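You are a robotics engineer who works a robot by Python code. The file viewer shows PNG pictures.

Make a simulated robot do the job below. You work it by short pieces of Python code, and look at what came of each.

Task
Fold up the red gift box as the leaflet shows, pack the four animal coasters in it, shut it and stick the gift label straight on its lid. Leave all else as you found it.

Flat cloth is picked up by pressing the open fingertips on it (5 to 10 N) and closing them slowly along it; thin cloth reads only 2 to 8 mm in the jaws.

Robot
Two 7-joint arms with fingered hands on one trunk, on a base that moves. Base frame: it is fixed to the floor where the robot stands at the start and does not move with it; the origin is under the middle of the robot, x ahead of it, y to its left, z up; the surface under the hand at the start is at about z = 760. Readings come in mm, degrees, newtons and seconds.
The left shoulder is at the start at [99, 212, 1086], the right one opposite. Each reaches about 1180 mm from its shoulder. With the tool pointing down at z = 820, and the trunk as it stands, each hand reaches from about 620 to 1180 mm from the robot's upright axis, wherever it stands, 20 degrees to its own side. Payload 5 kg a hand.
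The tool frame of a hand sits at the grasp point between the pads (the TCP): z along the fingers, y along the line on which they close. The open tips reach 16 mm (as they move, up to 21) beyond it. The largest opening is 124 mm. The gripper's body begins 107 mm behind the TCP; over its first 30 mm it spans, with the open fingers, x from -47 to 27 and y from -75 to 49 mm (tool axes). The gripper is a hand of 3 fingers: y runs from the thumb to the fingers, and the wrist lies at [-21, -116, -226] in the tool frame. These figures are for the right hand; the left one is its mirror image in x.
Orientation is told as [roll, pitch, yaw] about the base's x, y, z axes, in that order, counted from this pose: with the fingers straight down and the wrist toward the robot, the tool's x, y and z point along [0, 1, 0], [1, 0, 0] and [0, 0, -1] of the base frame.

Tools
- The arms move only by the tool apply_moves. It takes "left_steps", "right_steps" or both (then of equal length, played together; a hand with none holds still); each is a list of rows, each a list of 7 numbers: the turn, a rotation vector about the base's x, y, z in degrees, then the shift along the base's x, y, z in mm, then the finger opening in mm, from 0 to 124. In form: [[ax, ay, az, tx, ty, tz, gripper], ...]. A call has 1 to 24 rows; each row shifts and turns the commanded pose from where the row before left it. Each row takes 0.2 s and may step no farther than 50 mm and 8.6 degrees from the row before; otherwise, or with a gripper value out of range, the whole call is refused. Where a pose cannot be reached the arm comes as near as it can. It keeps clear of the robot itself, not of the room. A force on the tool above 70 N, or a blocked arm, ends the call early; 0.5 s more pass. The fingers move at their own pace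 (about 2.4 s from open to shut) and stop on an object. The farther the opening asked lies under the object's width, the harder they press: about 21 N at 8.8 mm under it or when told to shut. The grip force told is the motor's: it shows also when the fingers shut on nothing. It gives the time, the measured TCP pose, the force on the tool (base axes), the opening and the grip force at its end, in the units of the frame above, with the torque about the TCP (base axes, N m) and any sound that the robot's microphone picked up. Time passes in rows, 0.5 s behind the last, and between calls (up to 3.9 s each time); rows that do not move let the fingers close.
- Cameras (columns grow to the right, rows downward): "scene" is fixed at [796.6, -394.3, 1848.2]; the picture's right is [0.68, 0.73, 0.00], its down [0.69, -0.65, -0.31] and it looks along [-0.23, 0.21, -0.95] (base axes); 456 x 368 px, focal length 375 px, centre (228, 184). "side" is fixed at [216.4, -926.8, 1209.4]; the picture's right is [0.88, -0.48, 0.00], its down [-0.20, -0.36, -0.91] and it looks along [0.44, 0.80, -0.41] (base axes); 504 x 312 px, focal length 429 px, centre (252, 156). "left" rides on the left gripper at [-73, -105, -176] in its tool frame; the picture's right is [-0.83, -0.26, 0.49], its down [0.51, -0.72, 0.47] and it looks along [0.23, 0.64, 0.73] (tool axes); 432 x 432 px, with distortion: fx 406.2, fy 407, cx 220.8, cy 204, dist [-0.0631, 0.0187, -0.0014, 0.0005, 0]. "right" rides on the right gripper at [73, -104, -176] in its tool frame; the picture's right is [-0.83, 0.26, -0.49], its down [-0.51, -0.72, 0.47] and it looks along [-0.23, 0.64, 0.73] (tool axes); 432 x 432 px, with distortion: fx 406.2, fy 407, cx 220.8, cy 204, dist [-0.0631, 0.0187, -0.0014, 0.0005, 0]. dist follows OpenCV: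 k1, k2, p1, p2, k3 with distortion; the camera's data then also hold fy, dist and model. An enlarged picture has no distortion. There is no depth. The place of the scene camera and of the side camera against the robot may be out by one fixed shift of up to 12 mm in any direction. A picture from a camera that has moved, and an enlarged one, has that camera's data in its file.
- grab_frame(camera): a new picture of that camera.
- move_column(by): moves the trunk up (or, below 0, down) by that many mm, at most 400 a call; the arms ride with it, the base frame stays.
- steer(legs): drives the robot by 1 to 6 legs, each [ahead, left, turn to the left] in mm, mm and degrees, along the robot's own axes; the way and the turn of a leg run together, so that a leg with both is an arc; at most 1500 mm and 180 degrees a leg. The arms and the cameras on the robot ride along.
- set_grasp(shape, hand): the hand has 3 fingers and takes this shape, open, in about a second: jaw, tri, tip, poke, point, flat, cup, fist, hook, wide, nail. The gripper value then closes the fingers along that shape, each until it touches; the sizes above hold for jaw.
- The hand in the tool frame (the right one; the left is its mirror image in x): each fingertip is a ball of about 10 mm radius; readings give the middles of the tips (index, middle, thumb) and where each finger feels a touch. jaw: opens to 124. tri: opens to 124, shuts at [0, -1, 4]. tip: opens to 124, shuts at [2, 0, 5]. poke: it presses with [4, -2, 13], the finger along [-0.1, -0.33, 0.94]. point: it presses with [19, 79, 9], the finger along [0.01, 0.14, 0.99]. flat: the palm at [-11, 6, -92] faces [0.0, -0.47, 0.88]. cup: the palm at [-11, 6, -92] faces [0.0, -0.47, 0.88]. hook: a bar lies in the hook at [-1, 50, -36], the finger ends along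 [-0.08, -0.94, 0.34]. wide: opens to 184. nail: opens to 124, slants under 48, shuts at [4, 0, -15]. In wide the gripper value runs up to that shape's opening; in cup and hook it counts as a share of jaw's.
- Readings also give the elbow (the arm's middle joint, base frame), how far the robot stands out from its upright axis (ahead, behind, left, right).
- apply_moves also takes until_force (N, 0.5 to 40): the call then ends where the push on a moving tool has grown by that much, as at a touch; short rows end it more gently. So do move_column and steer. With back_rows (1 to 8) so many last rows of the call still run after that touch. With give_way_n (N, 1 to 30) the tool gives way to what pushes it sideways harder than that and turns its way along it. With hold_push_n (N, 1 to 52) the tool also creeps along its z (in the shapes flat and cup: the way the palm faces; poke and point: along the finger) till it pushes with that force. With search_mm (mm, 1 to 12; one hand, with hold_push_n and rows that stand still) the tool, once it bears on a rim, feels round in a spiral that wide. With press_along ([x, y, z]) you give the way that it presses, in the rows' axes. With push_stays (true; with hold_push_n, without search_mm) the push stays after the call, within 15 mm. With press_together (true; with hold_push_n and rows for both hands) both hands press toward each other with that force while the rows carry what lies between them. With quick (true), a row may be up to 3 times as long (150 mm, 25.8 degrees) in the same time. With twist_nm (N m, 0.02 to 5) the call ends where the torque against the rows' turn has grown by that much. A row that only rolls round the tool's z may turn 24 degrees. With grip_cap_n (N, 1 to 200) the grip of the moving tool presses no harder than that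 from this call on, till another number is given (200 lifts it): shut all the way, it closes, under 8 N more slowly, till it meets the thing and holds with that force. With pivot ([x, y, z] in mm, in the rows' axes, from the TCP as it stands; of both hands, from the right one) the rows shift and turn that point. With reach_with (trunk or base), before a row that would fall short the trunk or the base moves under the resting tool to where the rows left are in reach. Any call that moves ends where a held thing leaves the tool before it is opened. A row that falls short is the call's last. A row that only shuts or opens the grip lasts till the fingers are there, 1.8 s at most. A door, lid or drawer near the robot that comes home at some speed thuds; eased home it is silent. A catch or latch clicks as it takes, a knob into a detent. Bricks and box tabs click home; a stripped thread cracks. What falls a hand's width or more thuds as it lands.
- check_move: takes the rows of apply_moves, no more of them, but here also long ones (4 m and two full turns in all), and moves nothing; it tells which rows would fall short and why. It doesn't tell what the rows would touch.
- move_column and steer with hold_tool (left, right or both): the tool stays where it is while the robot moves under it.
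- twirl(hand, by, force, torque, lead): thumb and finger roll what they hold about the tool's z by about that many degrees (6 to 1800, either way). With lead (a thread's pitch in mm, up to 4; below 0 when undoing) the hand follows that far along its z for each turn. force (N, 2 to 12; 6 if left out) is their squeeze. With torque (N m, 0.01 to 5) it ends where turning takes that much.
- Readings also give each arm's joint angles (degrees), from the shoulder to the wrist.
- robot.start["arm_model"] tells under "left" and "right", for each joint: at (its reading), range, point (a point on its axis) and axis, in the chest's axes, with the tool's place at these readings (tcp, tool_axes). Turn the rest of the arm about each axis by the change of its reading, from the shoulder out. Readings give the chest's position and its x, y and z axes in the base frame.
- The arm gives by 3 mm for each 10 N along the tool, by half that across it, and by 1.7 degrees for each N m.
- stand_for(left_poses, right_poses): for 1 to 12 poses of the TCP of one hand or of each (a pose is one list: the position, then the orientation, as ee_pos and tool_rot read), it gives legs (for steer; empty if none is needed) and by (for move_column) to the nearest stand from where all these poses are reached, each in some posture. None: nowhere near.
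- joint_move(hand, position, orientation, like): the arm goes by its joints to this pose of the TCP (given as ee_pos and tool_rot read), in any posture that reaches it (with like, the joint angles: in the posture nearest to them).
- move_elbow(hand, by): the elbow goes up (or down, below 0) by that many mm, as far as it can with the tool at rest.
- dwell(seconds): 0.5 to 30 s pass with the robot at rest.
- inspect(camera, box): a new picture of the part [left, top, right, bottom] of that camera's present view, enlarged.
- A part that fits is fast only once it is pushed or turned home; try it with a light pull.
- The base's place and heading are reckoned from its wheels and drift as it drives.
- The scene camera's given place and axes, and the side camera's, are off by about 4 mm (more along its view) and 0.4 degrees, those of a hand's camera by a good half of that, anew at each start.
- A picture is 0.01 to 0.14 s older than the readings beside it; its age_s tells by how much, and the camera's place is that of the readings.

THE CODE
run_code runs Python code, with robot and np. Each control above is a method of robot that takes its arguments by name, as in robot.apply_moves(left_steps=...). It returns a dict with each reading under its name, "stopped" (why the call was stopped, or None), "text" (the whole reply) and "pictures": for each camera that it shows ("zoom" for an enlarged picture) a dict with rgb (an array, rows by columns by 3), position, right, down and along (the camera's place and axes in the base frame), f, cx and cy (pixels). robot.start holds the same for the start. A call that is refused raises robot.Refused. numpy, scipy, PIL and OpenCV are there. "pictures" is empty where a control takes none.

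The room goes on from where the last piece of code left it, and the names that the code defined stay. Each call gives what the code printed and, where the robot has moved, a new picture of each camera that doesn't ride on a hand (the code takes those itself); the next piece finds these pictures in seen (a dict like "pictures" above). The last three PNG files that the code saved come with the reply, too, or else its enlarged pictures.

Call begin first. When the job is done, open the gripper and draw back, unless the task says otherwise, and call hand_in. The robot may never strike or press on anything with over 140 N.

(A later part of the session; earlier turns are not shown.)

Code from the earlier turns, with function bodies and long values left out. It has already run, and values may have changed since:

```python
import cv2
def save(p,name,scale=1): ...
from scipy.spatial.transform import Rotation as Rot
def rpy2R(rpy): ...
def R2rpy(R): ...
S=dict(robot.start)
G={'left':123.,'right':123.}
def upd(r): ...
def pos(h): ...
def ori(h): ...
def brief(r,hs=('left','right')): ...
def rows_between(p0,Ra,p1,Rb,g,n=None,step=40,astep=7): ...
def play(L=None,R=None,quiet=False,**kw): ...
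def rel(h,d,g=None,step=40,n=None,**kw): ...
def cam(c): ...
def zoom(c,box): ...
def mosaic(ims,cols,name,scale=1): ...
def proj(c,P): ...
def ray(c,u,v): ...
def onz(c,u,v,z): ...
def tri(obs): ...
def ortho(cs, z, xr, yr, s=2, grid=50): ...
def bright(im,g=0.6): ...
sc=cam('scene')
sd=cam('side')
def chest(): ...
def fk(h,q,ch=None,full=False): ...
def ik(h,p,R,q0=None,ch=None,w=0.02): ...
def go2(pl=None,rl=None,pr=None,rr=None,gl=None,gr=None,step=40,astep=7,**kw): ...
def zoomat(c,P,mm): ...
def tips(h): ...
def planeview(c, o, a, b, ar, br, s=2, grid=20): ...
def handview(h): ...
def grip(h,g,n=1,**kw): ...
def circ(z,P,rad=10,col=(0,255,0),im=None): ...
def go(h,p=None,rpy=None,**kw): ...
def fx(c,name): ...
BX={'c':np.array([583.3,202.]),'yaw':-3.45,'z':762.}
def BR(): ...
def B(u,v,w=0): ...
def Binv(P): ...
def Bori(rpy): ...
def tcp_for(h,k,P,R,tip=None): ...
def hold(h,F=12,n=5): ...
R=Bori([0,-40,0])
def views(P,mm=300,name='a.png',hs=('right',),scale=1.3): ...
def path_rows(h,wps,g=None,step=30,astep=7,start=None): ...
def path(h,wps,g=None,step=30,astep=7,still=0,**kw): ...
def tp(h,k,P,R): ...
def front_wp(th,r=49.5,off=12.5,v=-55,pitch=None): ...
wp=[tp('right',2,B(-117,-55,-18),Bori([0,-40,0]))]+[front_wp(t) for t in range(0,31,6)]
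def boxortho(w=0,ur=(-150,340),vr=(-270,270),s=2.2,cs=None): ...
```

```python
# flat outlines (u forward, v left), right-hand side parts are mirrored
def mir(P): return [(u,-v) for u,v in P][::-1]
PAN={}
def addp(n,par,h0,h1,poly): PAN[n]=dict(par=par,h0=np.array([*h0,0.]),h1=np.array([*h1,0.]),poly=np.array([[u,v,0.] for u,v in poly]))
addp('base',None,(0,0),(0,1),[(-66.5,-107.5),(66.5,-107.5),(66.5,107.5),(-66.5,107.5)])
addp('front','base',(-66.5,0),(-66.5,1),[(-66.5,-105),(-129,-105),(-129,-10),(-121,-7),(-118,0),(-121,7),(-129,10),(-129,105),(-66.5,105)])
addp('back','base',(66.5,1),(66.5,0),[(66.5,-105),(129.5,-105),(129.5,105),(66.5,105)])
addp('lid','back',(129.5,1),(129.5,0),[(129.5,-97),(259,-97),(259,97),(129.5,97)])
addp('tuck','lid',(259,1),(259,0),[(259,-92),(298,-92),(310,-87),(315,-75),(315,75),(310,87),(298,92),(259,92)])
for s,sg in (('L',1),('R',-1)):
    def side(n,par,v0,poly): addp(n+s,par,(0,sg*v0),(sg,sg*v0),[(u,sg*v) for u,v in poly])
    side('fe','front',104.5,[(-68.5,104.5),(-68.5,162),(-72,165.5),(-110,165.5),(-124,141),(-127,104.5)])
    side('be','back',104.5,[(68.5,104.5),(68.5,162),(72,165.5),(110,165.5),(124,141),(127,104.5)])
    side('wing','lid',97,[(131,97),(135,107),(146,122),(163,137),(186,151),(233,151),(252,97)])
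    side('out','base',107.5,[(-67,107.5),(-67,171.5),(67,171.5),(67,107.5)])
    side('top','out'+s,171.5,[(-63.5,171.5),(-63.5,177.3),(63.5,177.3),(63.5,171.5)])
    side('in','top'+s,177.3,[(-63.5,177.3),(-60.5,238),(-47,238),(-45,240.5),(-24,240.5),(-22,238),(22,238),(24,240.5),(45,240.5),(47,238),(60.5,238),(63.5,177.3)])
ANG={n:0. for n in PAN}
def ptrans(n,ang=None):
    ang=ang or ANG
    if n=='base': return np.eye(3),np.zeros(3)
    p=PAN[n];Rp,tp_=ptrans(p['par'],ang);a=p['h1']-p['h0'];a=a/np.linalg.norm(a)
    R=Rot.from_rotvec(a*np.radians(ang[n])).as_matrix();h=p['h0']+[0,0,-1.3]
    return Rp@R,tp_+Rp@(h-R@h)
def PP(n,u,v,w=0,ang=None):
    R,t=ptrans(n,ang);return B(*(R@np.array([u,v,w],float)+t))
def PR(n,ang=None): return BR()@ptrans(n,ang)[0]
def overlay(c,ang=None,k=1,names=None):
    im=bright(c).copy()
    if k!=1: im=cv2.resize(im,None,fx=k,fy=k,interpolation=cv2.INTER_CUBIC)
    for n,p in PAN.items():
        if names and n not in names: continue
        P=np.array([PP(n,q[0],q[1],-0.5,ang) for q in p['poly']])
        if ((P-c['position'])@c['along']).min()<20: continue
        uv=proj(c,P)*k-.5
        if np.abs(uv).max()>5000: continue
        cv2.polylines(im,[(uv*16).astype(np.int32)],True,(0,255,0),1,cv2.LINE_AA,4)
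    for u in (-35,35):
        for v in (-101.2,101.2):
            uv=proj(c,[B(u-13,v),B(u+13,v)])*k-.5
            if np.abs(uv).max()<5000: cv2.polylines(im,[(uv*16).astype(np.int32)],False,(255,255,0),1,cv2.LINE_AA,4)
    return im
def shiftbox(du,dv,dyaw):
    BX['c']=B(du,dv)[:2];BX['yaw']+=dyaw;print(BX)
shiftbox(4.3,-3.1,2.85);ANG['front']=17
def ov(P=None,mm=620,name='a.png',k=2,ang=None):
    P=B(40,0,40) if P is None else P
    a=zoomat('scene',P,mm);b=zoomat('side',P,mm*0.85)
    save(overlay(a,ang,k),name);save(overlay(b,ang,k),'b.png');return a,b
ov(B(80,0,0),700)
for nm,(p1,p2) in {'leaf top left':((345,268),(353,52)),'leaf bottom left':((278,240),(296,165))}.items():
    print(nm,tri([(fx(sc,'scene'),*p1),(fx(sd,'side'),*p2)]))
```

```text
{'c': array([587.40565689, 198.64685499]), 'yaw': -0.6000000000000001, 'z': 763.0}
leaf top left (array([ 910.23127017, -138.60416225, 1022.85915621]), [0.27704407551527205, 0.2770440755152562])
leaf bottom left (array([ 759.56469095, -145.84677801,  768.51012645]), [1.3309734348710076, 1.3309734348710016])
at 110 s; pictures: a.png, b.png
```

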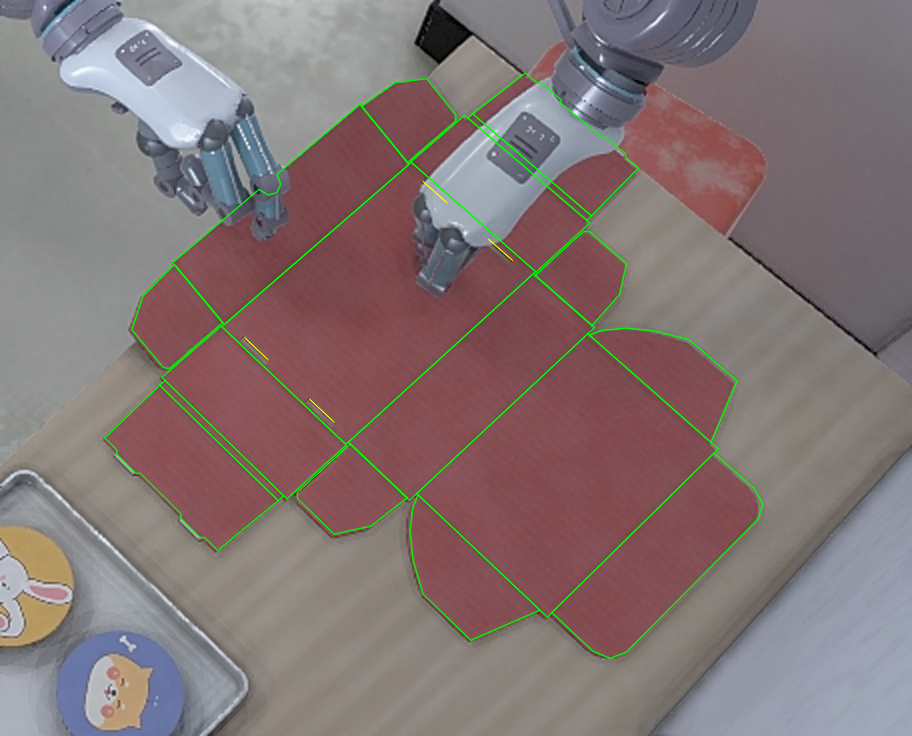

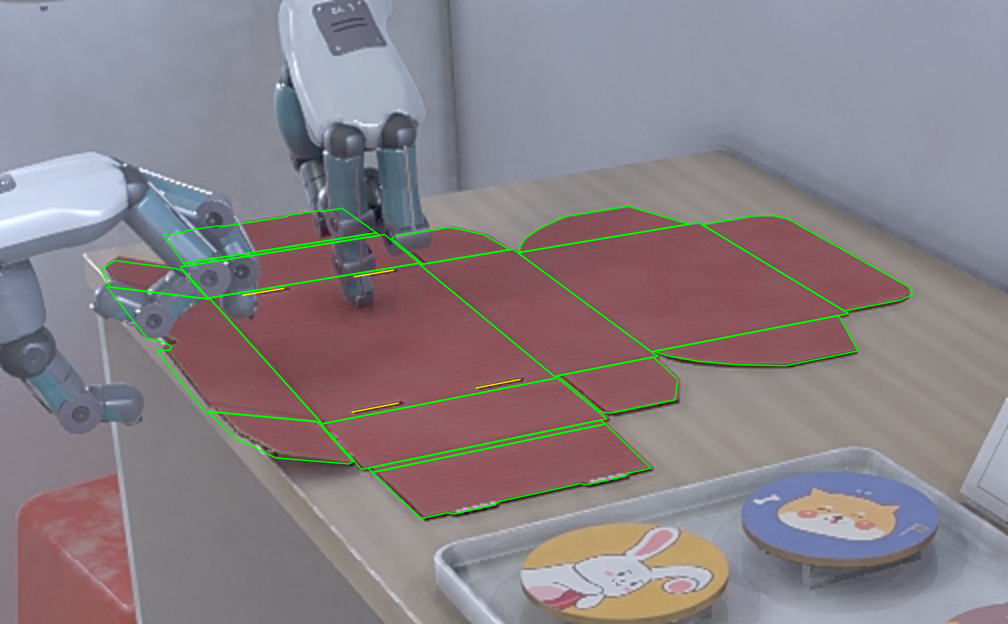

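```python
ANG['front']=19.5
MIDC=[(-13,42,-30),(-13,5,-32),(-13,-4,-57)]
HS={'nail60':([(5,-51,-60),(2,-56,-18),(1,-41,-6)],[(10,60,-46),(4,53,-16),(1,39,-5)],MIDC),
'nail30':([(5,-53,-60),(3,-49,-19),(3.5,-26.5,-17)],[(10,60,-46),(5,46,-17),(4,23.5,-15)],MIDC),
'tip120':([(5,-50,-61),(2,-65,-20),(0,-72,2)],[(10,55,-43),(4,60,-12),(1,66,5)],MIDC),
'tip60':([(5,-49,-61),(2,-47,-18),(0,-40,2)],[(10,53,-42),(4,48,-11),(0,39,4)],MIDC),
'tip0':([(5,-30,-59),(2,-16,-19),(0,-10,3.5)],[(10,22,-45),(6,12,-12),(4,5,5)],MIDC),
'poke':([(8,-50,-61),(10,-21,-31),(9,-4,-49)],[(10,20,-46),(6,8,-14),(4,1,4)],MIDC),
'point':([(10,-15,-60),(18,20,-38),(23,38,-31)],[(17,67,-50),(18,75,-21),(19,79,0)],[(-13,29,-31),(-13,-6,-42),(-13,-8,-69)]),
'jaw120':([(5,-48,-61),(2,-62,-20),(0,-72,2)],[(12,60,-45),(10,68,-15),(9,71,4)],[(-14,80,-45),(-15,81,-9),(-16,71,5)]),
'jaw40':([(5,-44,-61),(2,-38,-18),(0,-30,4)],[(12,42,-40),(10,36,-12),(9,29,5)],[(-14,62,-35),(-15,47,-2),(-15,28,6)]),
'jaw0':([(5,-30,-59),(2,-14,-19),(0,-9,3)],[(12,28,-42),(10,16,-12),(9,7,5)],[(-14,41,-31),(-15,20,-1),(-16,6,4)]),
'wide':([(5,-53,-59),(2,-80,-26),(0,-103,-20)],[(12,84,-64),(10,98,-38),(8,102,-19)],[(-14,98,-68),(-15,110,-34),(-16,102,-17)])}
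def spheres(h,shape,p,R):
    th,ix,md=HS[shape];out=[]
    def cap(nm,a,b,r0,r1=None):
        a=np.array(a,float);b=np.array(b,float);n=int(np.linalg.norm(b-a)/7)+2
        for t in np.linspace(0,1,n): out.append((nm,a+(b-a)*t,r0+((r1 or r0)-r0)*t))
    cap('wrist',(-21,-72,-145),(-21,-116,-226),35,45)
    cap('palm',(-22,-55,-130),(-14,40,-93),20,14);cap('palm',(5,-55,-130),(15,40,-93),20,14)
    cap('cam',(73,-104,-176),(73,-104,-177),22);cap('cam',(60,-104,-176),(0,-95,-176),8)
    cap('th0',(8,-35,-100),th[0],17,14);cap('th1',th[0],th[1],11);cap('th2',th[1],th[2],10.5,10)
    for nm,b,f in (('ix',(15,42,-92),ix),('md',(-14,45,-92),md)):
        cap(nm+'0',b,f[0],10,11);cap(nm+'1',f[0],f[1],10);cap(nm+'2',f[1],f[2],9.5,9)
    P=np.array([o[1] for o in out])
    if h=='left': P[:,0]*=-1
    return [o[0] for o in out],np.array(p)+P@R.T,np.array([o[2] for o in out])
from matplotlib.path import Path as MP
```

```text
Traceback (most recent call last):
  File "code24", line 29, in <module>
    from matplotlib.path import Path as MP
ModuleNotFoundError: No module named 'matplotlib'
at 110 s; pictures: none, as the robot has not moved
```

```python
def polydist(Q,poly):
    A=poly[:,:2];Bq=np.roll(A,-1,0);q=Q[:,None,:2];e=Bq-A
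    t=np.clip(((q-A)*e).sum(-1)/(e*e).sum(-1),0,1);d=np.linalg.norm(q-A-t[...,None]*e,axis=-1).min(1)
    c=((A[:,1]>q[...,1])!=(Bq[:,1]>q[...,1]))&(q[...,0]<e[:,0]*(q[...,1]-A[:,1])/np.where(e[:,1]==0,1e-9,e[:,1])+A[:,0])
    d[c.sum(1)%2==1]=0
    return np.hypot(d,Q[:,2]+1.3)-1.3
def clear(h,shape,p,R,ang=None,other=None,lim=8):
    nm,P,r=spheres(h,shape,p,R);res={}
    def put(k,d):
        for i in np.where(d<lim)[0]:
            kk=nm[i]+'/'+k;res[kk]=min(res.get(kk,99),d[i])
    Pb=Binv(P)
    for n,pn in PAN.items():
        Rn,t=ptrans(n,ang);put(n,polydist((Pb-t)@Rn,pn['poly'])-r)
    dd=np.stack([np.maximum(478-P[:,0],0),np.maximum(P[:,1]-437,0),np.maximum(P[:,2]-760.5,0)],1)
    put('table',np.linalg.norm(dd,axis=1)-r);put('wall',948-P[:,0]-r)
    dd=np.stack([np.maximum(np.maximum(495-P[:,0],P[:,0]-740),0),np.maximum(P[:,1]+90,0),np.maximum(P[:,2]-790,0)],1);put('tray',np.linalg.norm(dd,axis=1)-r)
    dd=np.stack([np.maximum(((758-P[:,0])*0.86+(P[:,2]-765)*0.51),0),np.maximum(P[:,1]+138,0),np.maximum(P[:,2]-1025,0)],1);put('leaflet',np.linalg.norm(dd,axis=1)-r)
    if other:
        n2,P2,r2=spheres(*other);put('hand',(np.linalg.norm(P[:,None]-P2[None],axis=-1)-r2).min(1)-r)
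    return ' '.join('%s:%d'%(k,round(v)) for k,v in sorted(res.items(),key=lambda x:x[1]))
def Rx(a): return Rot.from_euler('x',a,degrees=True).as_matrix()
def Ry(a): return Rot.from_euler('y',a,degrees=True).as_matrix()
def Rz(a): return Rot.from_euler('z',a,degrees=True).as_matrix()
def mt(h,shape,k):
    t=np.array(HS[shape][[1,2,0][k]][2],float)
    if h=='left': t[0]*=-1
    return t
def reach(h,wps,q0=None):
    q=np.array(S[h+'_joint angles'] if q0 is None else q0);out=[]
    for w in wps:
        q,e,mg=ik(h,np.array(w[0]),w[1],q);el=fk(h,q,full=True)[2][3];out.append('e%d m%d el%s'%(e,mg,el.round().astype(int).tolist()))
    return out,q
Rh=BR()@Ry(-40)@rpy2R([0,0,90]);ph=tcp_for('right',0,B(-2,0,10),Rh,mt('right','poke',0))
print(reach('right',[(ph,Rh)]))
def back_plan(th):
    a=dict(ANG);e=min(1,th/25);a['back']=th;a['lid']=15*e;a['wingL']=15*e
    al=th+a['lid']
    R=BR()@Ry(-min(al*0.75,95))@rpy2R([0,-25-20*min(1,al/50),-90])
    P=PP('wingL',205,142,-12.5,a)
    return a,(tcp_for('left',2,P,R,mt('left','nail60',2)),R)
for th in (5,15,30,45,60,75,90,105,122):
    a,w=back_plan(th)
    print(th,'L:',clear('left','nail60',*w,a,('right','poke',ph,Rh),lim=12),'| R:',clear('right','poke',ph,Rh,a))
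print(reach('left',[back_plan(t)[1] for t in (0,15,30,45,60,75,90,105,122)]))
```

```text
(['e0 m47 el[188, -269, 947]'], array([ 85.03832586,  32.87720897, -66.95334467,  96.6902961 ,
        51.56302675, -42.95751844, -42.84308169]))
5 L: th2/table:-2 th2/wingL:-1 th1/wingL:1 th1/table:1 | R: ix2/base:1 ix2/table:4
15 L: th2/wingL:0 th1/wingL:4 | R: ix2/base:1 ix2/table:4
30 L: th2/wingL:0 th1/wingL:7 | R: ix2/base:1 ix2/table:4
45 L: th2/wingL:0 th1/wingL:8 | R: ix2/base:1 ix2/table:4
60 L: th2/wingL:0 th1/wingL:8 | R: ix2/base:1 ix2/table:4
75 L: th2/wingL:0 th1/wingL:8 | R: ix2/base:1 ix2/table:4
90 L: th2/wingL:0 th1/wingL:7 | R: ix2/base:1 ix2/table:4
105 L: th2/wingL:0 th1/wingL:7 | R: ix2/base:1 ix2/table:4
122 L: th2/wingL:0 th1/wingL:7 md1/wingL:11 md2/wingL:12 | R: wrist/tuck:-33 wrist/lid:-19 palm/lid:-9 palm/tuck:-8 wrist/wingR:-3 ix2/base:1 ix2/table:4
(['e56 m7 el[297, 435, 1056]', 'e27 m7 el[296, 453, 1063]', 'e3 m7 el[293, 468, 1061]', 'e0 m27 el[241, 516, 960]', 'e0 m30 el[196, 541, 906]', 'e0 m31 el[154, 551, 864]', 'e0 m22 el[113, 551, 827]', 'e0 m11 el[73, 540, 795]', 'e0 m5 el[35, 533, 772]'], array([  52.42182431,   17.98111014,   -0.29308481,   87.04199329,
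        106.40543891,  -83.72584446, -166.45989698]))
at 110 s; pictures: none, as the robot has not moved
```

```python
def back_plan(th):
    a=dict(ANG);e=min(1,th/25);a['back']=th;a['lid']=12*e;a['wingL']=15*e
    al=th+a['lid']
    R=BR()@Ry(-al*0.62)@rpy2R([0,-22-28*min(1,al/70),-62-36*min(1,al/110)])
    P=PP('wingL',182,138,-12.5,a)
    return a,(tcp_for('left',2,P,R,mt('left','nail60',2)),R)
a,w=back_plan(122)
for yaw,lean,pit,u in [(90,45,0,-5),(70,35,0,-5),(60,35,0,-5),(45,30,0,-5),(30,25,0,-10),(60,40,0,-10),(60,40,15,-10),(45,35,15,-10),(0,25,0,-15)]:
    Rh=BR()@Ry(-lean)@rpy2R([0,pit,yaw]);ph=tcp_for('right',0,B(u,0,10),Rh,mt('right','poke',0))
    print(yaw,lean,pit,u,clear('right','poke',ph,Rh,a,('left','nail60',*w),lim=15))
Rh=BR()@Ry(-40)@rpy2R([0,0,60]);ph=tcp_for('right',0,B(-10,0,10),Rh,mt('right','poke',0))
for th in (5,15,30,45,60,75,90,105,122):
    a,w=back_plan(th)
    print(th,'L:',clear('left','nail60',*w,a,('right','poke',ph,Rh),lim=14))
print(reach('left',[back_plan(t)[1] for t in (0,15,30,45,60,75,90,105,122)]))
```

```text
90 45 0 -5 wrist/tuck:-5 ix2/base:1 wrist/lid:2 ix2/table:4 ix1/base:11 wrist/wingR:11 palm/tuck:12 palm/lid:12 ix1/table:14
70 35 0 -5 wrist/tuck:-4 palm/lid:-4 md0/lid:-1 ix2/base:1 wrist/lid:1 ix2/table:4 palm/tuck:8 wrist/wingR:9 md1/lid:10
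60 35 0 -5 palm/lid:-8 md0/lid:-7 ix2/base:1 ix2/table:4 md1/lid:5 wrist/tuck:11 palm/tuck:14 wrist/lid:14
45 30 0 -5 palm/lid:-15 md0/lid:-11 md1/lid:-3 ix2/base:1 ix0/lid:2 ix2/table:4 md0/back:9 md1/back:10 palm/tuck:12
30 25 0 -10 palm/lid:-16 md0/lid:-12 ix0/lid:-11 md1/lid:-4 ix2/base:1 ix2/table:4 md0/back:7 md1/back:8 palm/tuck:11
60 40 0 -10 ix2/base:1 palm/lid:3 ix2/table:4 md0/lid:5 md1/lid:11 ix1/base:15
60 40 15 -10 palm/lid:-8 md0/lid:-6 ix2/base:1 ix2/table:4 wrist/tuck:5 md1/lid:9 palm/tuck:9 palm/hand:10 ix0/hand:14 ix1/base:14
45 35 15 -10 palm/lid:-16 md0/lid:-11 ix0/lid:-1 md1/lid:0 wrist/tuck:1 ix2/base:1 palm/tuck:3 ix2/table:4 md0/back:6 md1/back:7 wrist/lid:14
0 25 0 -15 palm/lid:-15 md0/lid:-10 ix0/lid:-10 ix2/base:1 md1/lid:3 ix2/table:4 md0/back:14 md1/back:15
5 L: th2/table:-6 th1/table:-3 th2/wingL:-2 th1/wingL:0 ix2/lid:12
15 L: th2/wingL:-1 th1/wingL:1
30 L: th2/wingL:0 th1/wingL:4
45 L: th2/wingL:0 th1/wingL:5
60 L: th2/wingL:0 th1/wingL:7
75 L: th2/wingL:0 th1/wingL:7
90 L: th2/wingL:0 th1/wingL:7 md1/wingL:12 md2/wingL:12
105 L: th2/wingL:0 md2/wingL:7 md1/wingL:8 th1/wingL:8
122 L: th2/wingL:0 md2/wingL:2 md1/wingL:3 th1/wingL:8
(['e1 m8 el[293, 436, 1046]', 'e0 m31 el[251, 485, 963]', 'e0 m37 el[231, 499, 935]', 'e0 m33 el[220, 509, 923]', 'e0 m27 el[209, 523, 914]', 'e0 m27 el[183, 548, 894]', 'e0 m28 el[155, 571, 877]', 'e0 m26 el[121, 585, 853]', 'e0 m16 el[80, 582, 819]'], array([  60.31025167,   25.02587029,  -11.32631247,   81.51456192,
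        108.29902058,  -84.85760826, -155.81587426]))
at 110 s; pictures: none, as the robot has not moved
```

```python
rel('left',[0,0,60],quiet=True,step=20)
go('right',pos('right')+[-30,-30,90],quiet=True)
go('left',[600,400,900],[0,-10,-65],quiet=True)
r=upd(robot.move_column(by=-70));brief(r);print(S['robot x, y, heading'],S['chest position'])
upd(robot.set_grasp(shape='poke',hand='right'));G['right']=0
upd(robot.set_grasp(shape='nail',hand='left'));G['left']=60;grip('left',60,3,quiet=True)
Rh=BR()@Ry(-40)@rpy2R([0,0,68])
go('right',tcp_for('right',0,B(-10,10,110),Rh),R=Rh)
go('right',tcp_for('right',0,B(-10,10,24),Rh),R=Rh)
print(S['right_joint angles'],S['right_elbow'],S['left_fingertips'])
r=rel('right',[0,0,-20],n=10,until_force=2.5);print(Binv(tips('right')[0]))
r=hold('right',15,7);print(Binv(tips('right')[0]),S['right_fingertips'])
ov(B(80,0,0),700);
```

```text
t=116.0 stop=None
 left p=[599.6, 399.7, 830.3] rot=[0.0, -9.9, -65.3] F=[0.5, -0.5, 0.8] T=[-0.01, -0.01, -0.01] w=0.0 ff=0.0
 right p=[435.7, 122.4, 808.8] rot=[0.2, -35.7, -3.4] F=[-0.7, -0.8, 0.1] T=[-0.04, -0.02, 0.0] w=59.9 ff=0.0
[-249.5, 169.0, 0.2] [-166.9, 173.1, 1128.4]
t=123.0 stop=None
 right p=[575.5, 207.2, 877.2] rot=[-37.8, -14.1, 72.5] F=[0.8, -0.6, -0.2] T=[0.02, -0.02, 0.03] w=0.0 ff=0.3
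  +right joints allow a turn about the tool's z of: [170.0, -220.0]
t=124.1 stop=None
 right p=[578.6, 203.8, 790.8] rot=[-38.1, -13.9, 72.0] F=[0.8, 0.2, -0.1] T=[-0.01, -0.03, 0.02] w=0.0 ff=0.1
  +right joints allow a turn about the tool's z of: [190.0, -230.0]
[78.6, 30.3, -51.7, 107.9, 31.5, -50.8, -17.9] [167.4, -255.3, 822.6] [[-1.3, 40.1, -4.0], [12.8, -4.0, -56.1], [-1.1, -40.6, -6.8]]
t=126.7 stop=stopped in row 10 (right hand): the force on the tool changed by as much as was asked; the commanded pose now lies on the row's line, as far along as the tool got
 right p=[578.8, 203.9, 777.4] rot=[-38.1, -13.9, 72.0] F=[0.3, 0.6, 0.6] T=[-0.02, 0.0, -0.01] w=0.0 ff=0.0
  +right_touch: [[8.3, 6.2, 15.4], None, None]
  +right joints allow a turn about the tool's z of: [190.0, -230.0]
  +stopped in row 10 (right hand): the force on the tool changed by as much as was asked; the commanded pose now lies on the row's line, as far along as the tool got
[-8.11883897  8.43015283  9.47242963]
t=128.3 stop=None
 right p=[578.4, 204.1, 777.4] rot=[-38.6, -14.6, 72.1] F=[3.3, -1.3, 14.4] T=[0.14, -0.13, -0.03] w=0.0 ff=0.0
  +left_mean force: [-0.06, -0.05, 0.1]
  +right_mean force: [1.08, -1.02, 13.13]
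  +right_still pressing with: 15
  +right_touch: [[8.3, 5.9, 15.1], None, None]
  +right joints allow a turn about the tool's z of: [190.0, -230.0]
[-8.46206602  8.67058945  9.50918292] [[3.8, 2.0, 4.1], [-13.4, -4.2, -57.2], [9.3, -4.2, -49.4]]
at 128 s; pictures: scene, side, a.png, b.png
```

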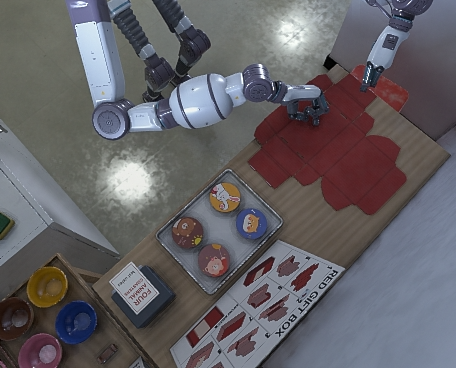

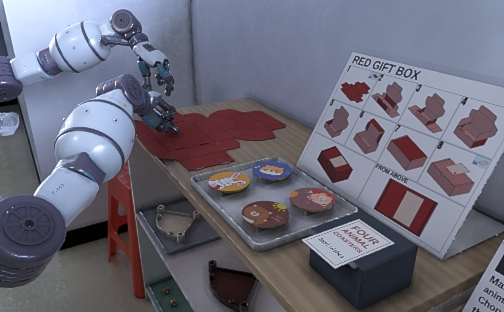

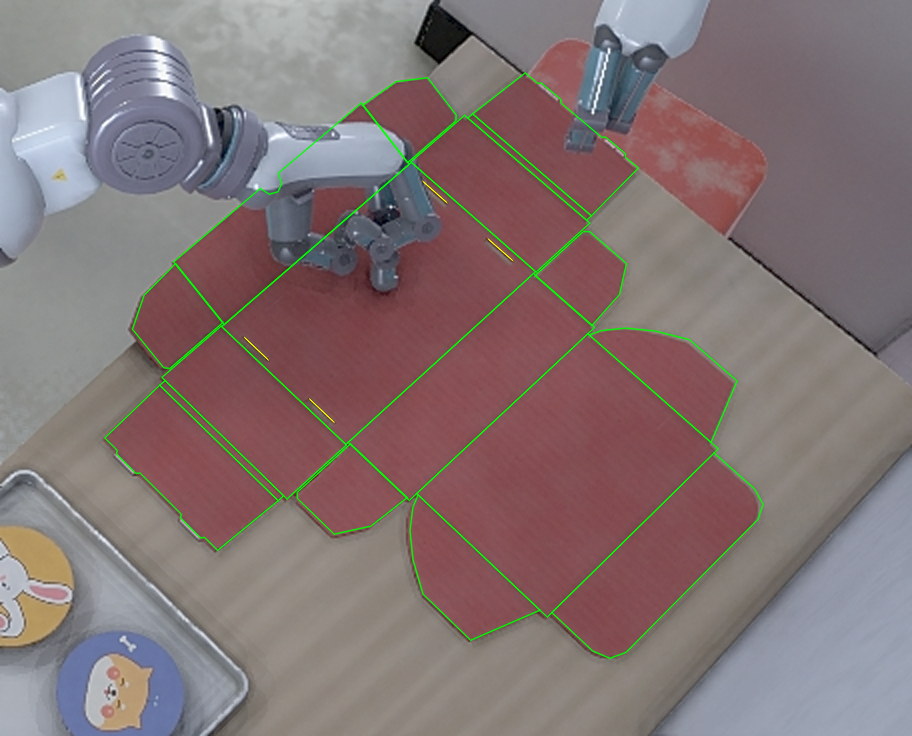

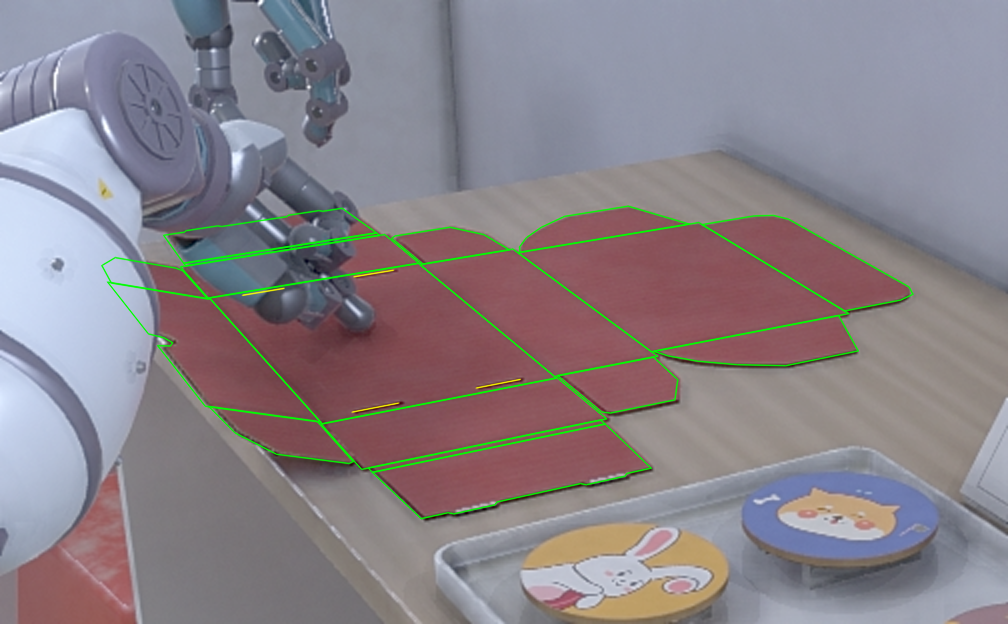

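```python
Rs=Bori([0,-25,-60])
go('left',tcp_for('left',2,B(165,161,60),Rs),R=Rs)
go('left',tcp_for('left',2,B(165,161,20),Rs),R=Rs,quiet=True)
r=rel('left',[0,0,-18],n=12,until_force=2)
print(Binv(tips('left')).round(1),S['left_joint angles'],S['left_fingertips'])
views(B(170,145,10),200,hs=('left','right'))
```

```text
t=129.8 stop=None
 left p=[772.9, 323.9, 831.1] rot=[-0.1, -24.8, -60.7] F=[1.0, -0.8, -0.2] T=[-0.02, 0.0, 0.04] w=60.6 ff=0.1
  +right_still pressing with: 15
  +right_touch: [[8.2, 6.0, 15.9], None, None]
  +left joints allow a turn about the tool's z of: [30.0, -180.0]
t=133.7 stop=stopped in row 10 (left hand): the force on the tool changed by as much as was asked; the commanded pose now lies on the row's line, as far along as the tool got
 left p=[776.2, 325.7, 784.3] rot=[0.3, -25.2, -60.8] F=[-0.1, 0.1, -0.7] T=[-0.03, 0.0, 0.03] w=60.6 ff=0.0
  +right_still pressing with: 15
  +right_touch: [[12.7, -9.2, 11.5], None, None]
  +left joints allow a turn about the tool's z of: [20.0, -180.0]
  +stopped in row 10 (left hand): the force on the tool changed by as much as was asked; the commanded pose now lies on the row's line, as far along as the tool got
[[203.5  98.4  42. ]
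 [184.6 159.1  70.4]
 [166.8 162.8  10.2]] [92.6, 18.0, -24.7, 46.1, 84.8, -65.9, -65.0] [[-1.3, 40.1, -4.0], [12.8, -4.0, -56.1], [-1.1, -40.6, -6.8]]
at 134 s; pictures: scene, side, a.png
```

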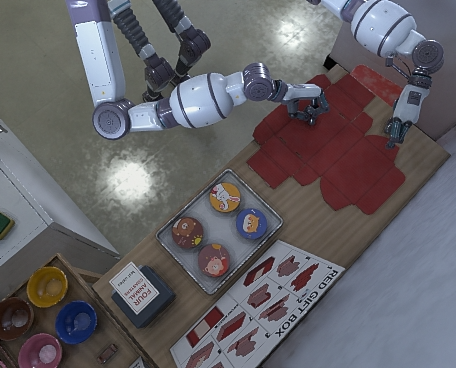

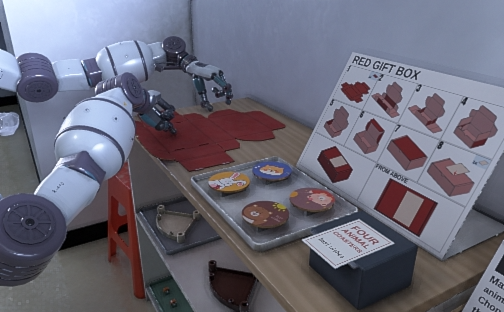

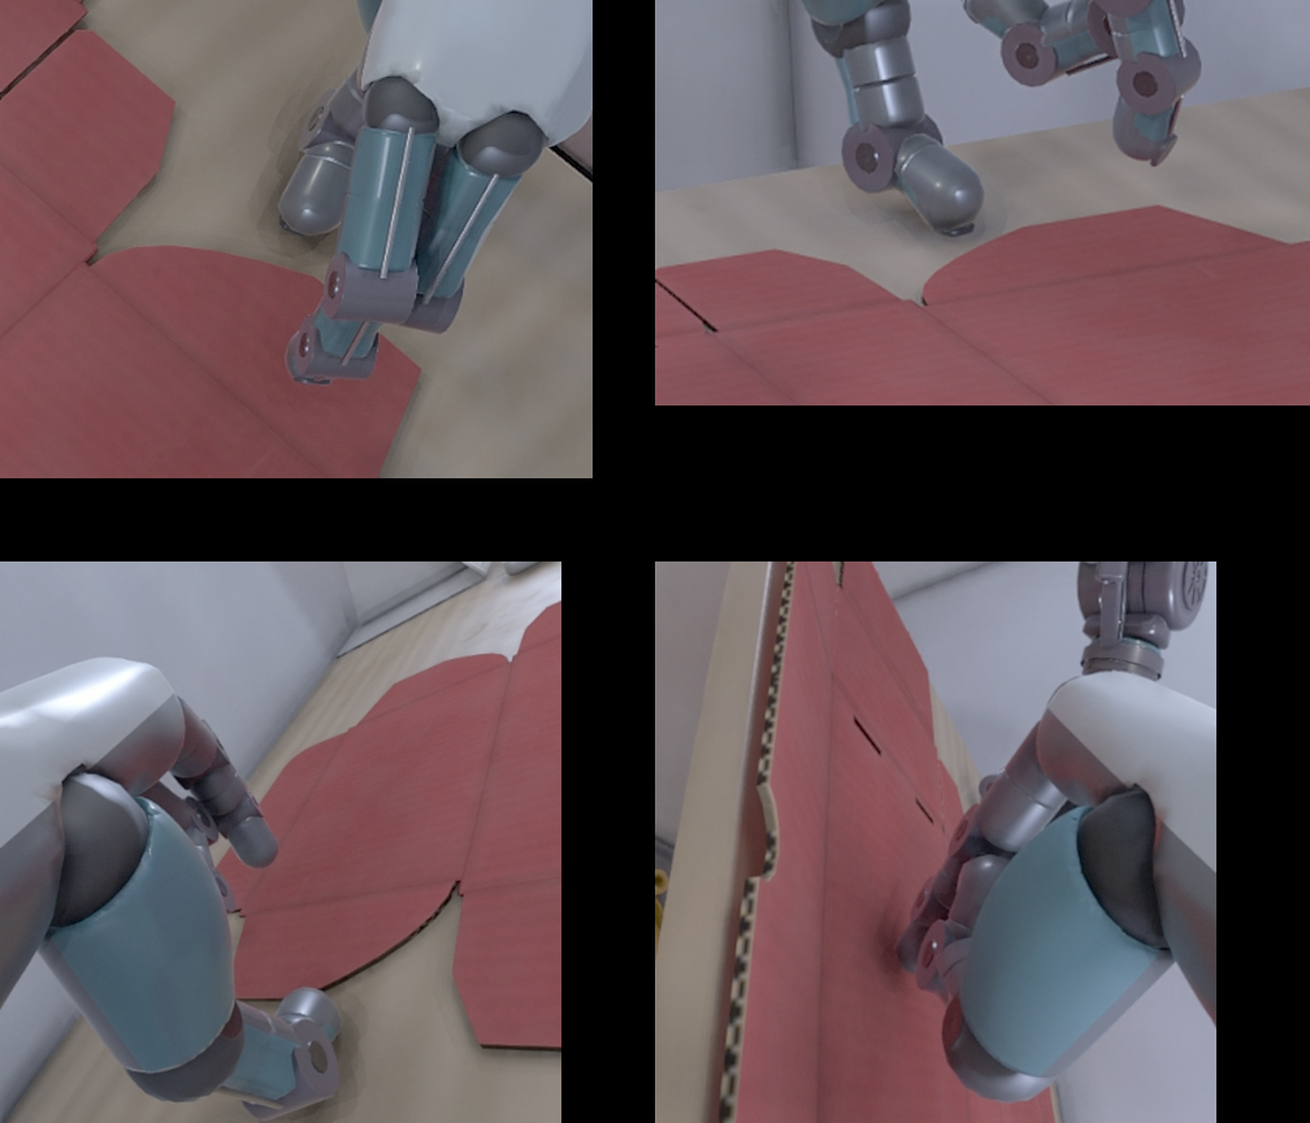

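```python
d=BR()@np.array([0.5,-0.866,0])
r=play(L=[[0]*6+[60]]*4,hold_push_n=3,press_along=[0,0,-1]);print(Binv(tips('left')[2]))
for i in range(3):
    r=play(L=[[0,0,0,*(d*2),60]]*3+[[0]*6+[60]]*2,hold_push_n=3,press_along=[0,0,-1]);print(Binv(tips('left')[2]))
    if np.linalg.norm(r['left_mean force'][:2])>6: break
views(B(170,145,10),140,hs=('left','right'))
```

```text
t=134.8 stop=None
 left p=[775.4, 324.1, 782.2] rot=[0.3, -25.1, -60.8] F=[-1.1, 0.0, 3.2] T=[0.1, 0.04, 0.0] w=60.3 ff=0.0
  +left_mean force: [-0.21, 0.67, 2.28]
  +left_touch: [None, None, [4.1, -38.5, 7.0]]
  +right_mean force: [-3.25, 2.04, 14.31]
  +right_still pressing with: 15
  +right_touch: [[9.7, -7.2, 11.2], None, None]
  +left joints allow a turn about the tool's z of: [20.0, -180.0]
[165.80745535 161.15607444   8.12912288]
t=136.2 stop=None
 left p=[778.1, 318.8, 782.0] rot=[0.4, -25.1, -60.8] F=[-1.6, 1.9, 4.6] T=[0.16, 0.06, 0.02] w=60.4 ff=0.0
  +left_mean force: [-0.78, 0.99, 3.91]
  +left_touch: [None, None, [3.1, -39.1, 7.1]]
  +right_mean force: [-3.3, 0.03, 14.0]
  +right_still pressing with: 15
  +right_touch: [[9.2, -6.0, 11.6], None, None]
  +left joints allow a turn about the tool's z of: [20.0, -170.0]
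[169.15976659 155.6401459    6.84287532]
t=137.3 stop=None
 left p=[782.7, 314.4, 782.2] rot=[0.3, -25.2, -60.7] F=[-1.4, 1.1, 3.4] T=[0.13, 0.06, 0.04] w=60.2 ff=0.1
  +left_mean force: [-1.22, 0.55, 3.02]
  +left_touch: [None, None, [3.6, -39.9, 7.5]]
  +right_mean force: [-3.34, -0.51, 13.91]
  +right_still pressing with: 15
  +right_touch: [[10.4, -6.4, 12.2], None, None]
  +left joints allow a turn about the tool's z of: [20.0, -170.0]
[173.86862379 151.66224984   6.94022789]
t=138.5 stop=None
 left p=[784.1, 309.8, 784.0] rot=[0.3, -25.2, -60.7] F=[-0.4, 3.2, 3.0] T=[0.13, 0.03, -0.01] w=60.4 ff=0.0
  +left_mean force: [-0.75, 2.42, 2.76]
  +left_touch: [None, None, [3.6, -40.1, 7.0]]
  +right_mean force: [-3.18, 0.07, 15.18]
  +right_still pressing with: 15
  +right_touch: [[10.6, -6.2, 12.7], None, None]
  +left joints allow a turn about the tool's z of: [20.0, -170.0]
[175.31671724 147.07716256   8.74022789]
at 139 s; pictures: scene, side, a.png
```

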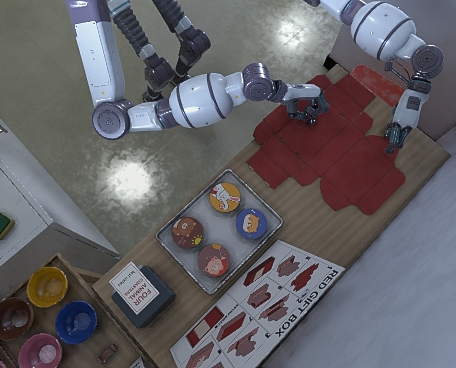

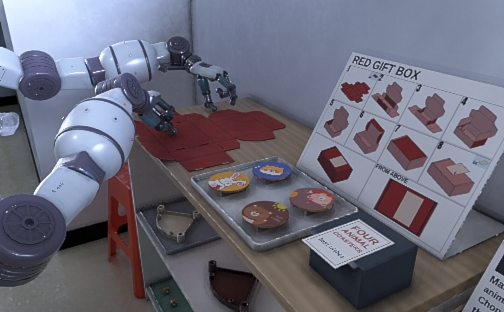

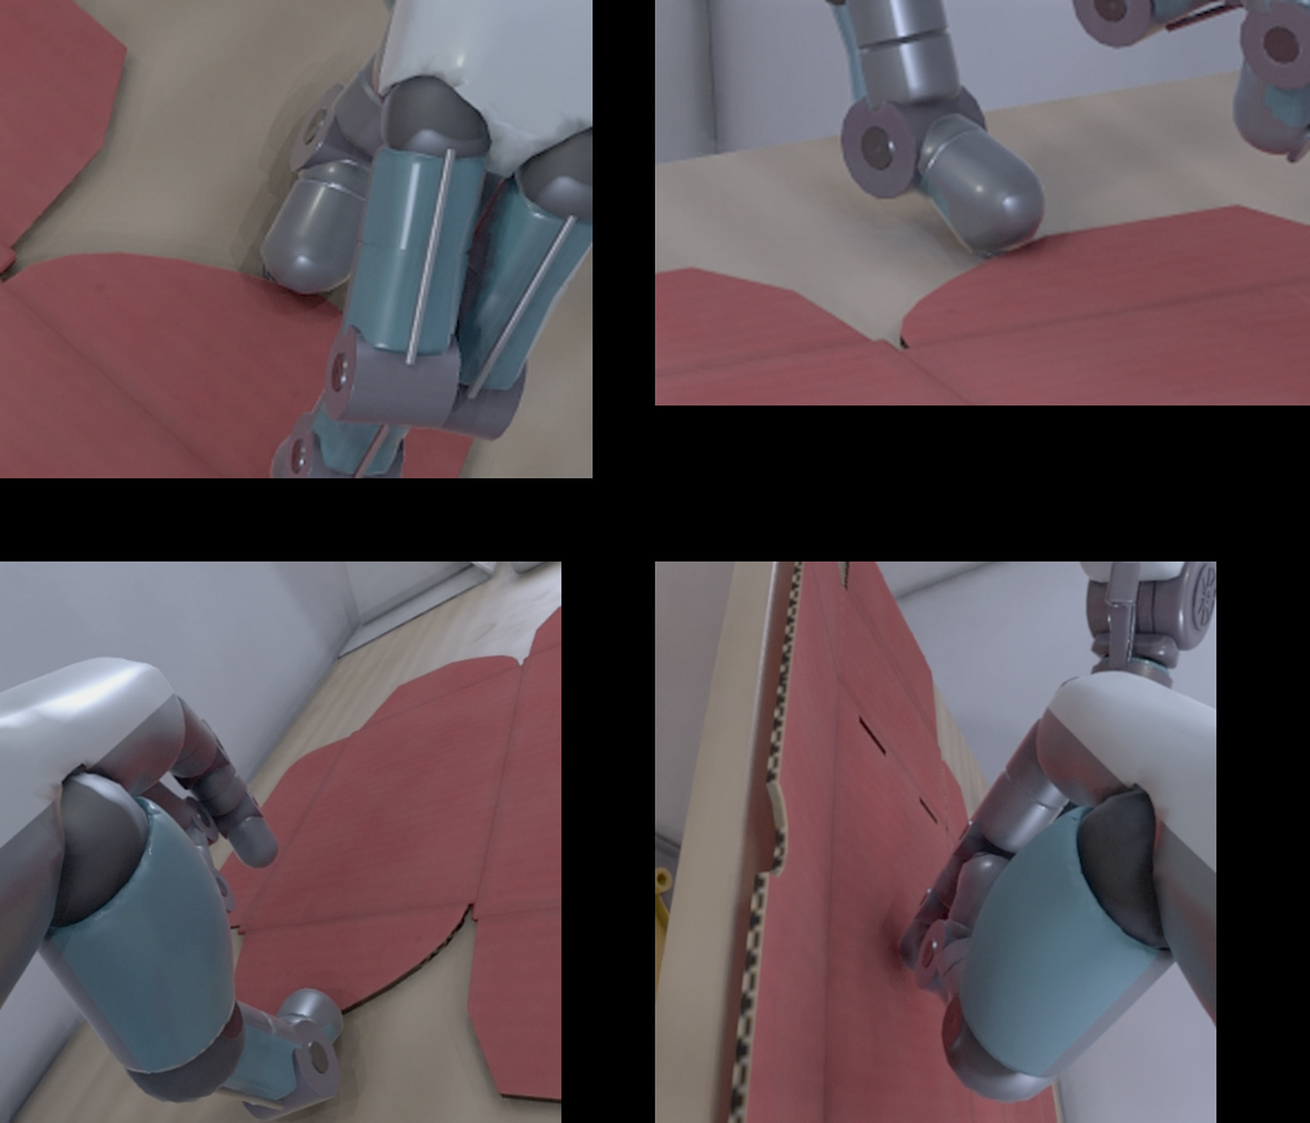

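```python
r=play(L=[[0,0,0,*(d*0.5+[0,0,2.5]),60]]*5+[[0]*6+[60]]*3);print(Binv(tips('left')[2]))
views(B(170,145,10),140,hs=('left','right'))
```

```text
t=140.3 stop=None
 left p=[786.5, 307.6, 792.6] rot=[0.3, -25.3, -60.7] F=[-1.3, 2.0, -0.9] T=[0.03, 0.0, -0.01] w=60.3 ff=0.1
  +left_mean force: [-1.09, 1.98, -0.28]
  +left_touch: [None, None, [2.8, -39.1, 6.8]]
  +right_mean force: [-1.27, -1.77, 15.29]
  +right_still pressing with: 15
  +right_touch: [[10.5, -4.3, 11.8], None, None]
  +left joints allow a turn about the tool's z of: [20.0, -170.0]
[176.50846886 145.02796591  17.90940929]
at 140 s; pictures: scene, side, a.png
```

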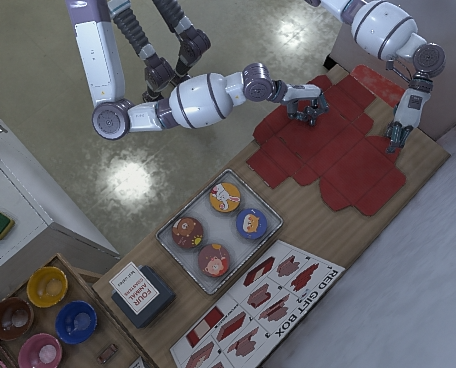

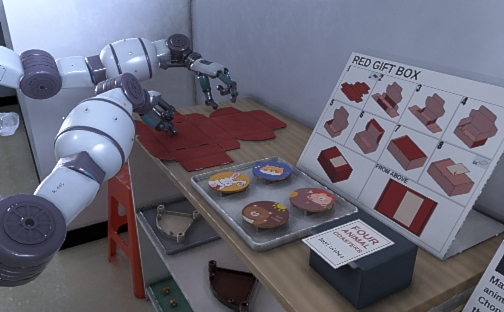

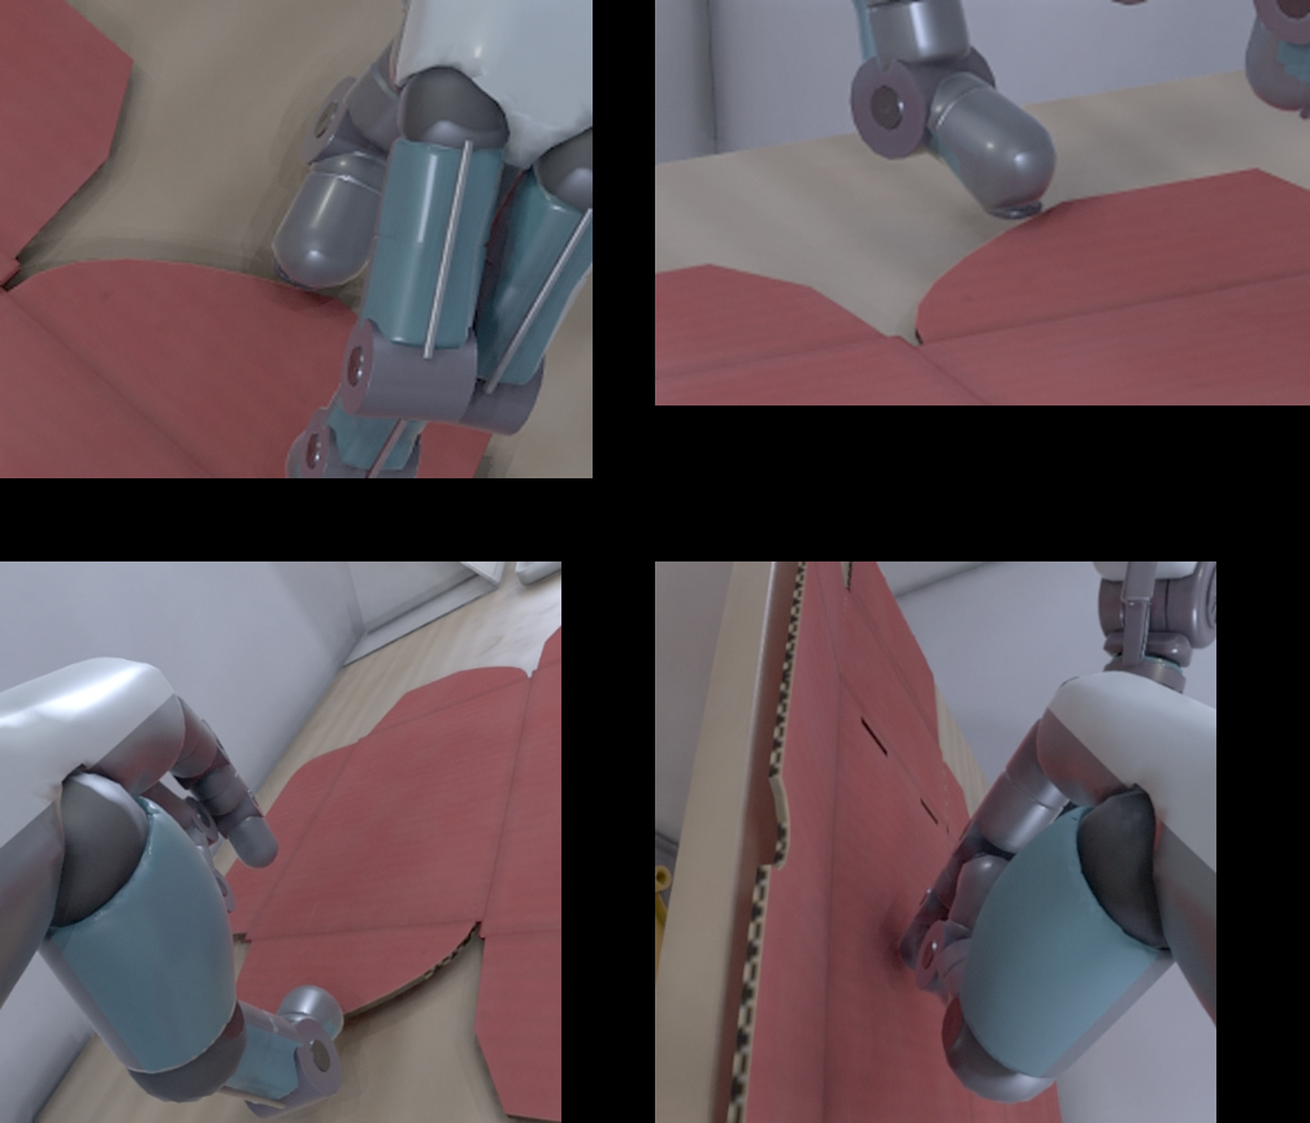

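```python
rel('left',-d*2+[0,0,-7],n=3,quiet=True)
rel('left',-d*15+[0,0,3],n=2,quiet=True)
go('left',[690,470,900],[0,-25,-55],quiet=True)
r=play(R=[[0]*6+[0]]*4,hold_push_n=7,press_along=[0,0,-1])
r=play(R=[[0,0,0,-1,5.5,0,0]]*10,hold_push_n=7,press_along=[0,0,-1]);print(tips('right')[0])
BX['c']=BX['c']+[-10,55]
ov(B(80,0,0),700);
```

```text
t=145.0 stop=None
 right p=[577.9, 205.6, 778.8] rot=[-38.2, -13.9, 72.0] F=[-1.3, -0.4, 7.1] T=[-0.03, 0.06, 0.04] w=0.0 ff=0.1
  +left_mean force: [0.03, -0.05, 0.14]
  +right_mean force: [-1.27, -0.84, 9.59]
  +right_touch: [[9.2, -5.9, 11.8], None, None]
  +right joints allow a turn about the tool's z of: [190.0, -230.0]
t=147.4 stop=None
 right p=[569.5, 257.8, 780.1] rot=[-38.3, -13.8, 71.9] F=[0.9, -2.6, 7.6] T=[-0.04, -0.02, -0.04] w=0.0 ff=0.1
  +right_touch: [[9.6, -5.0, 12.4], None, None]
  +right joints allow a turn about the tool's z of: [180.0, -230.0]
[563.009022   254.00116853 774.92254077]
at 147 s; pictures: scene, side, a.png, b.png
```

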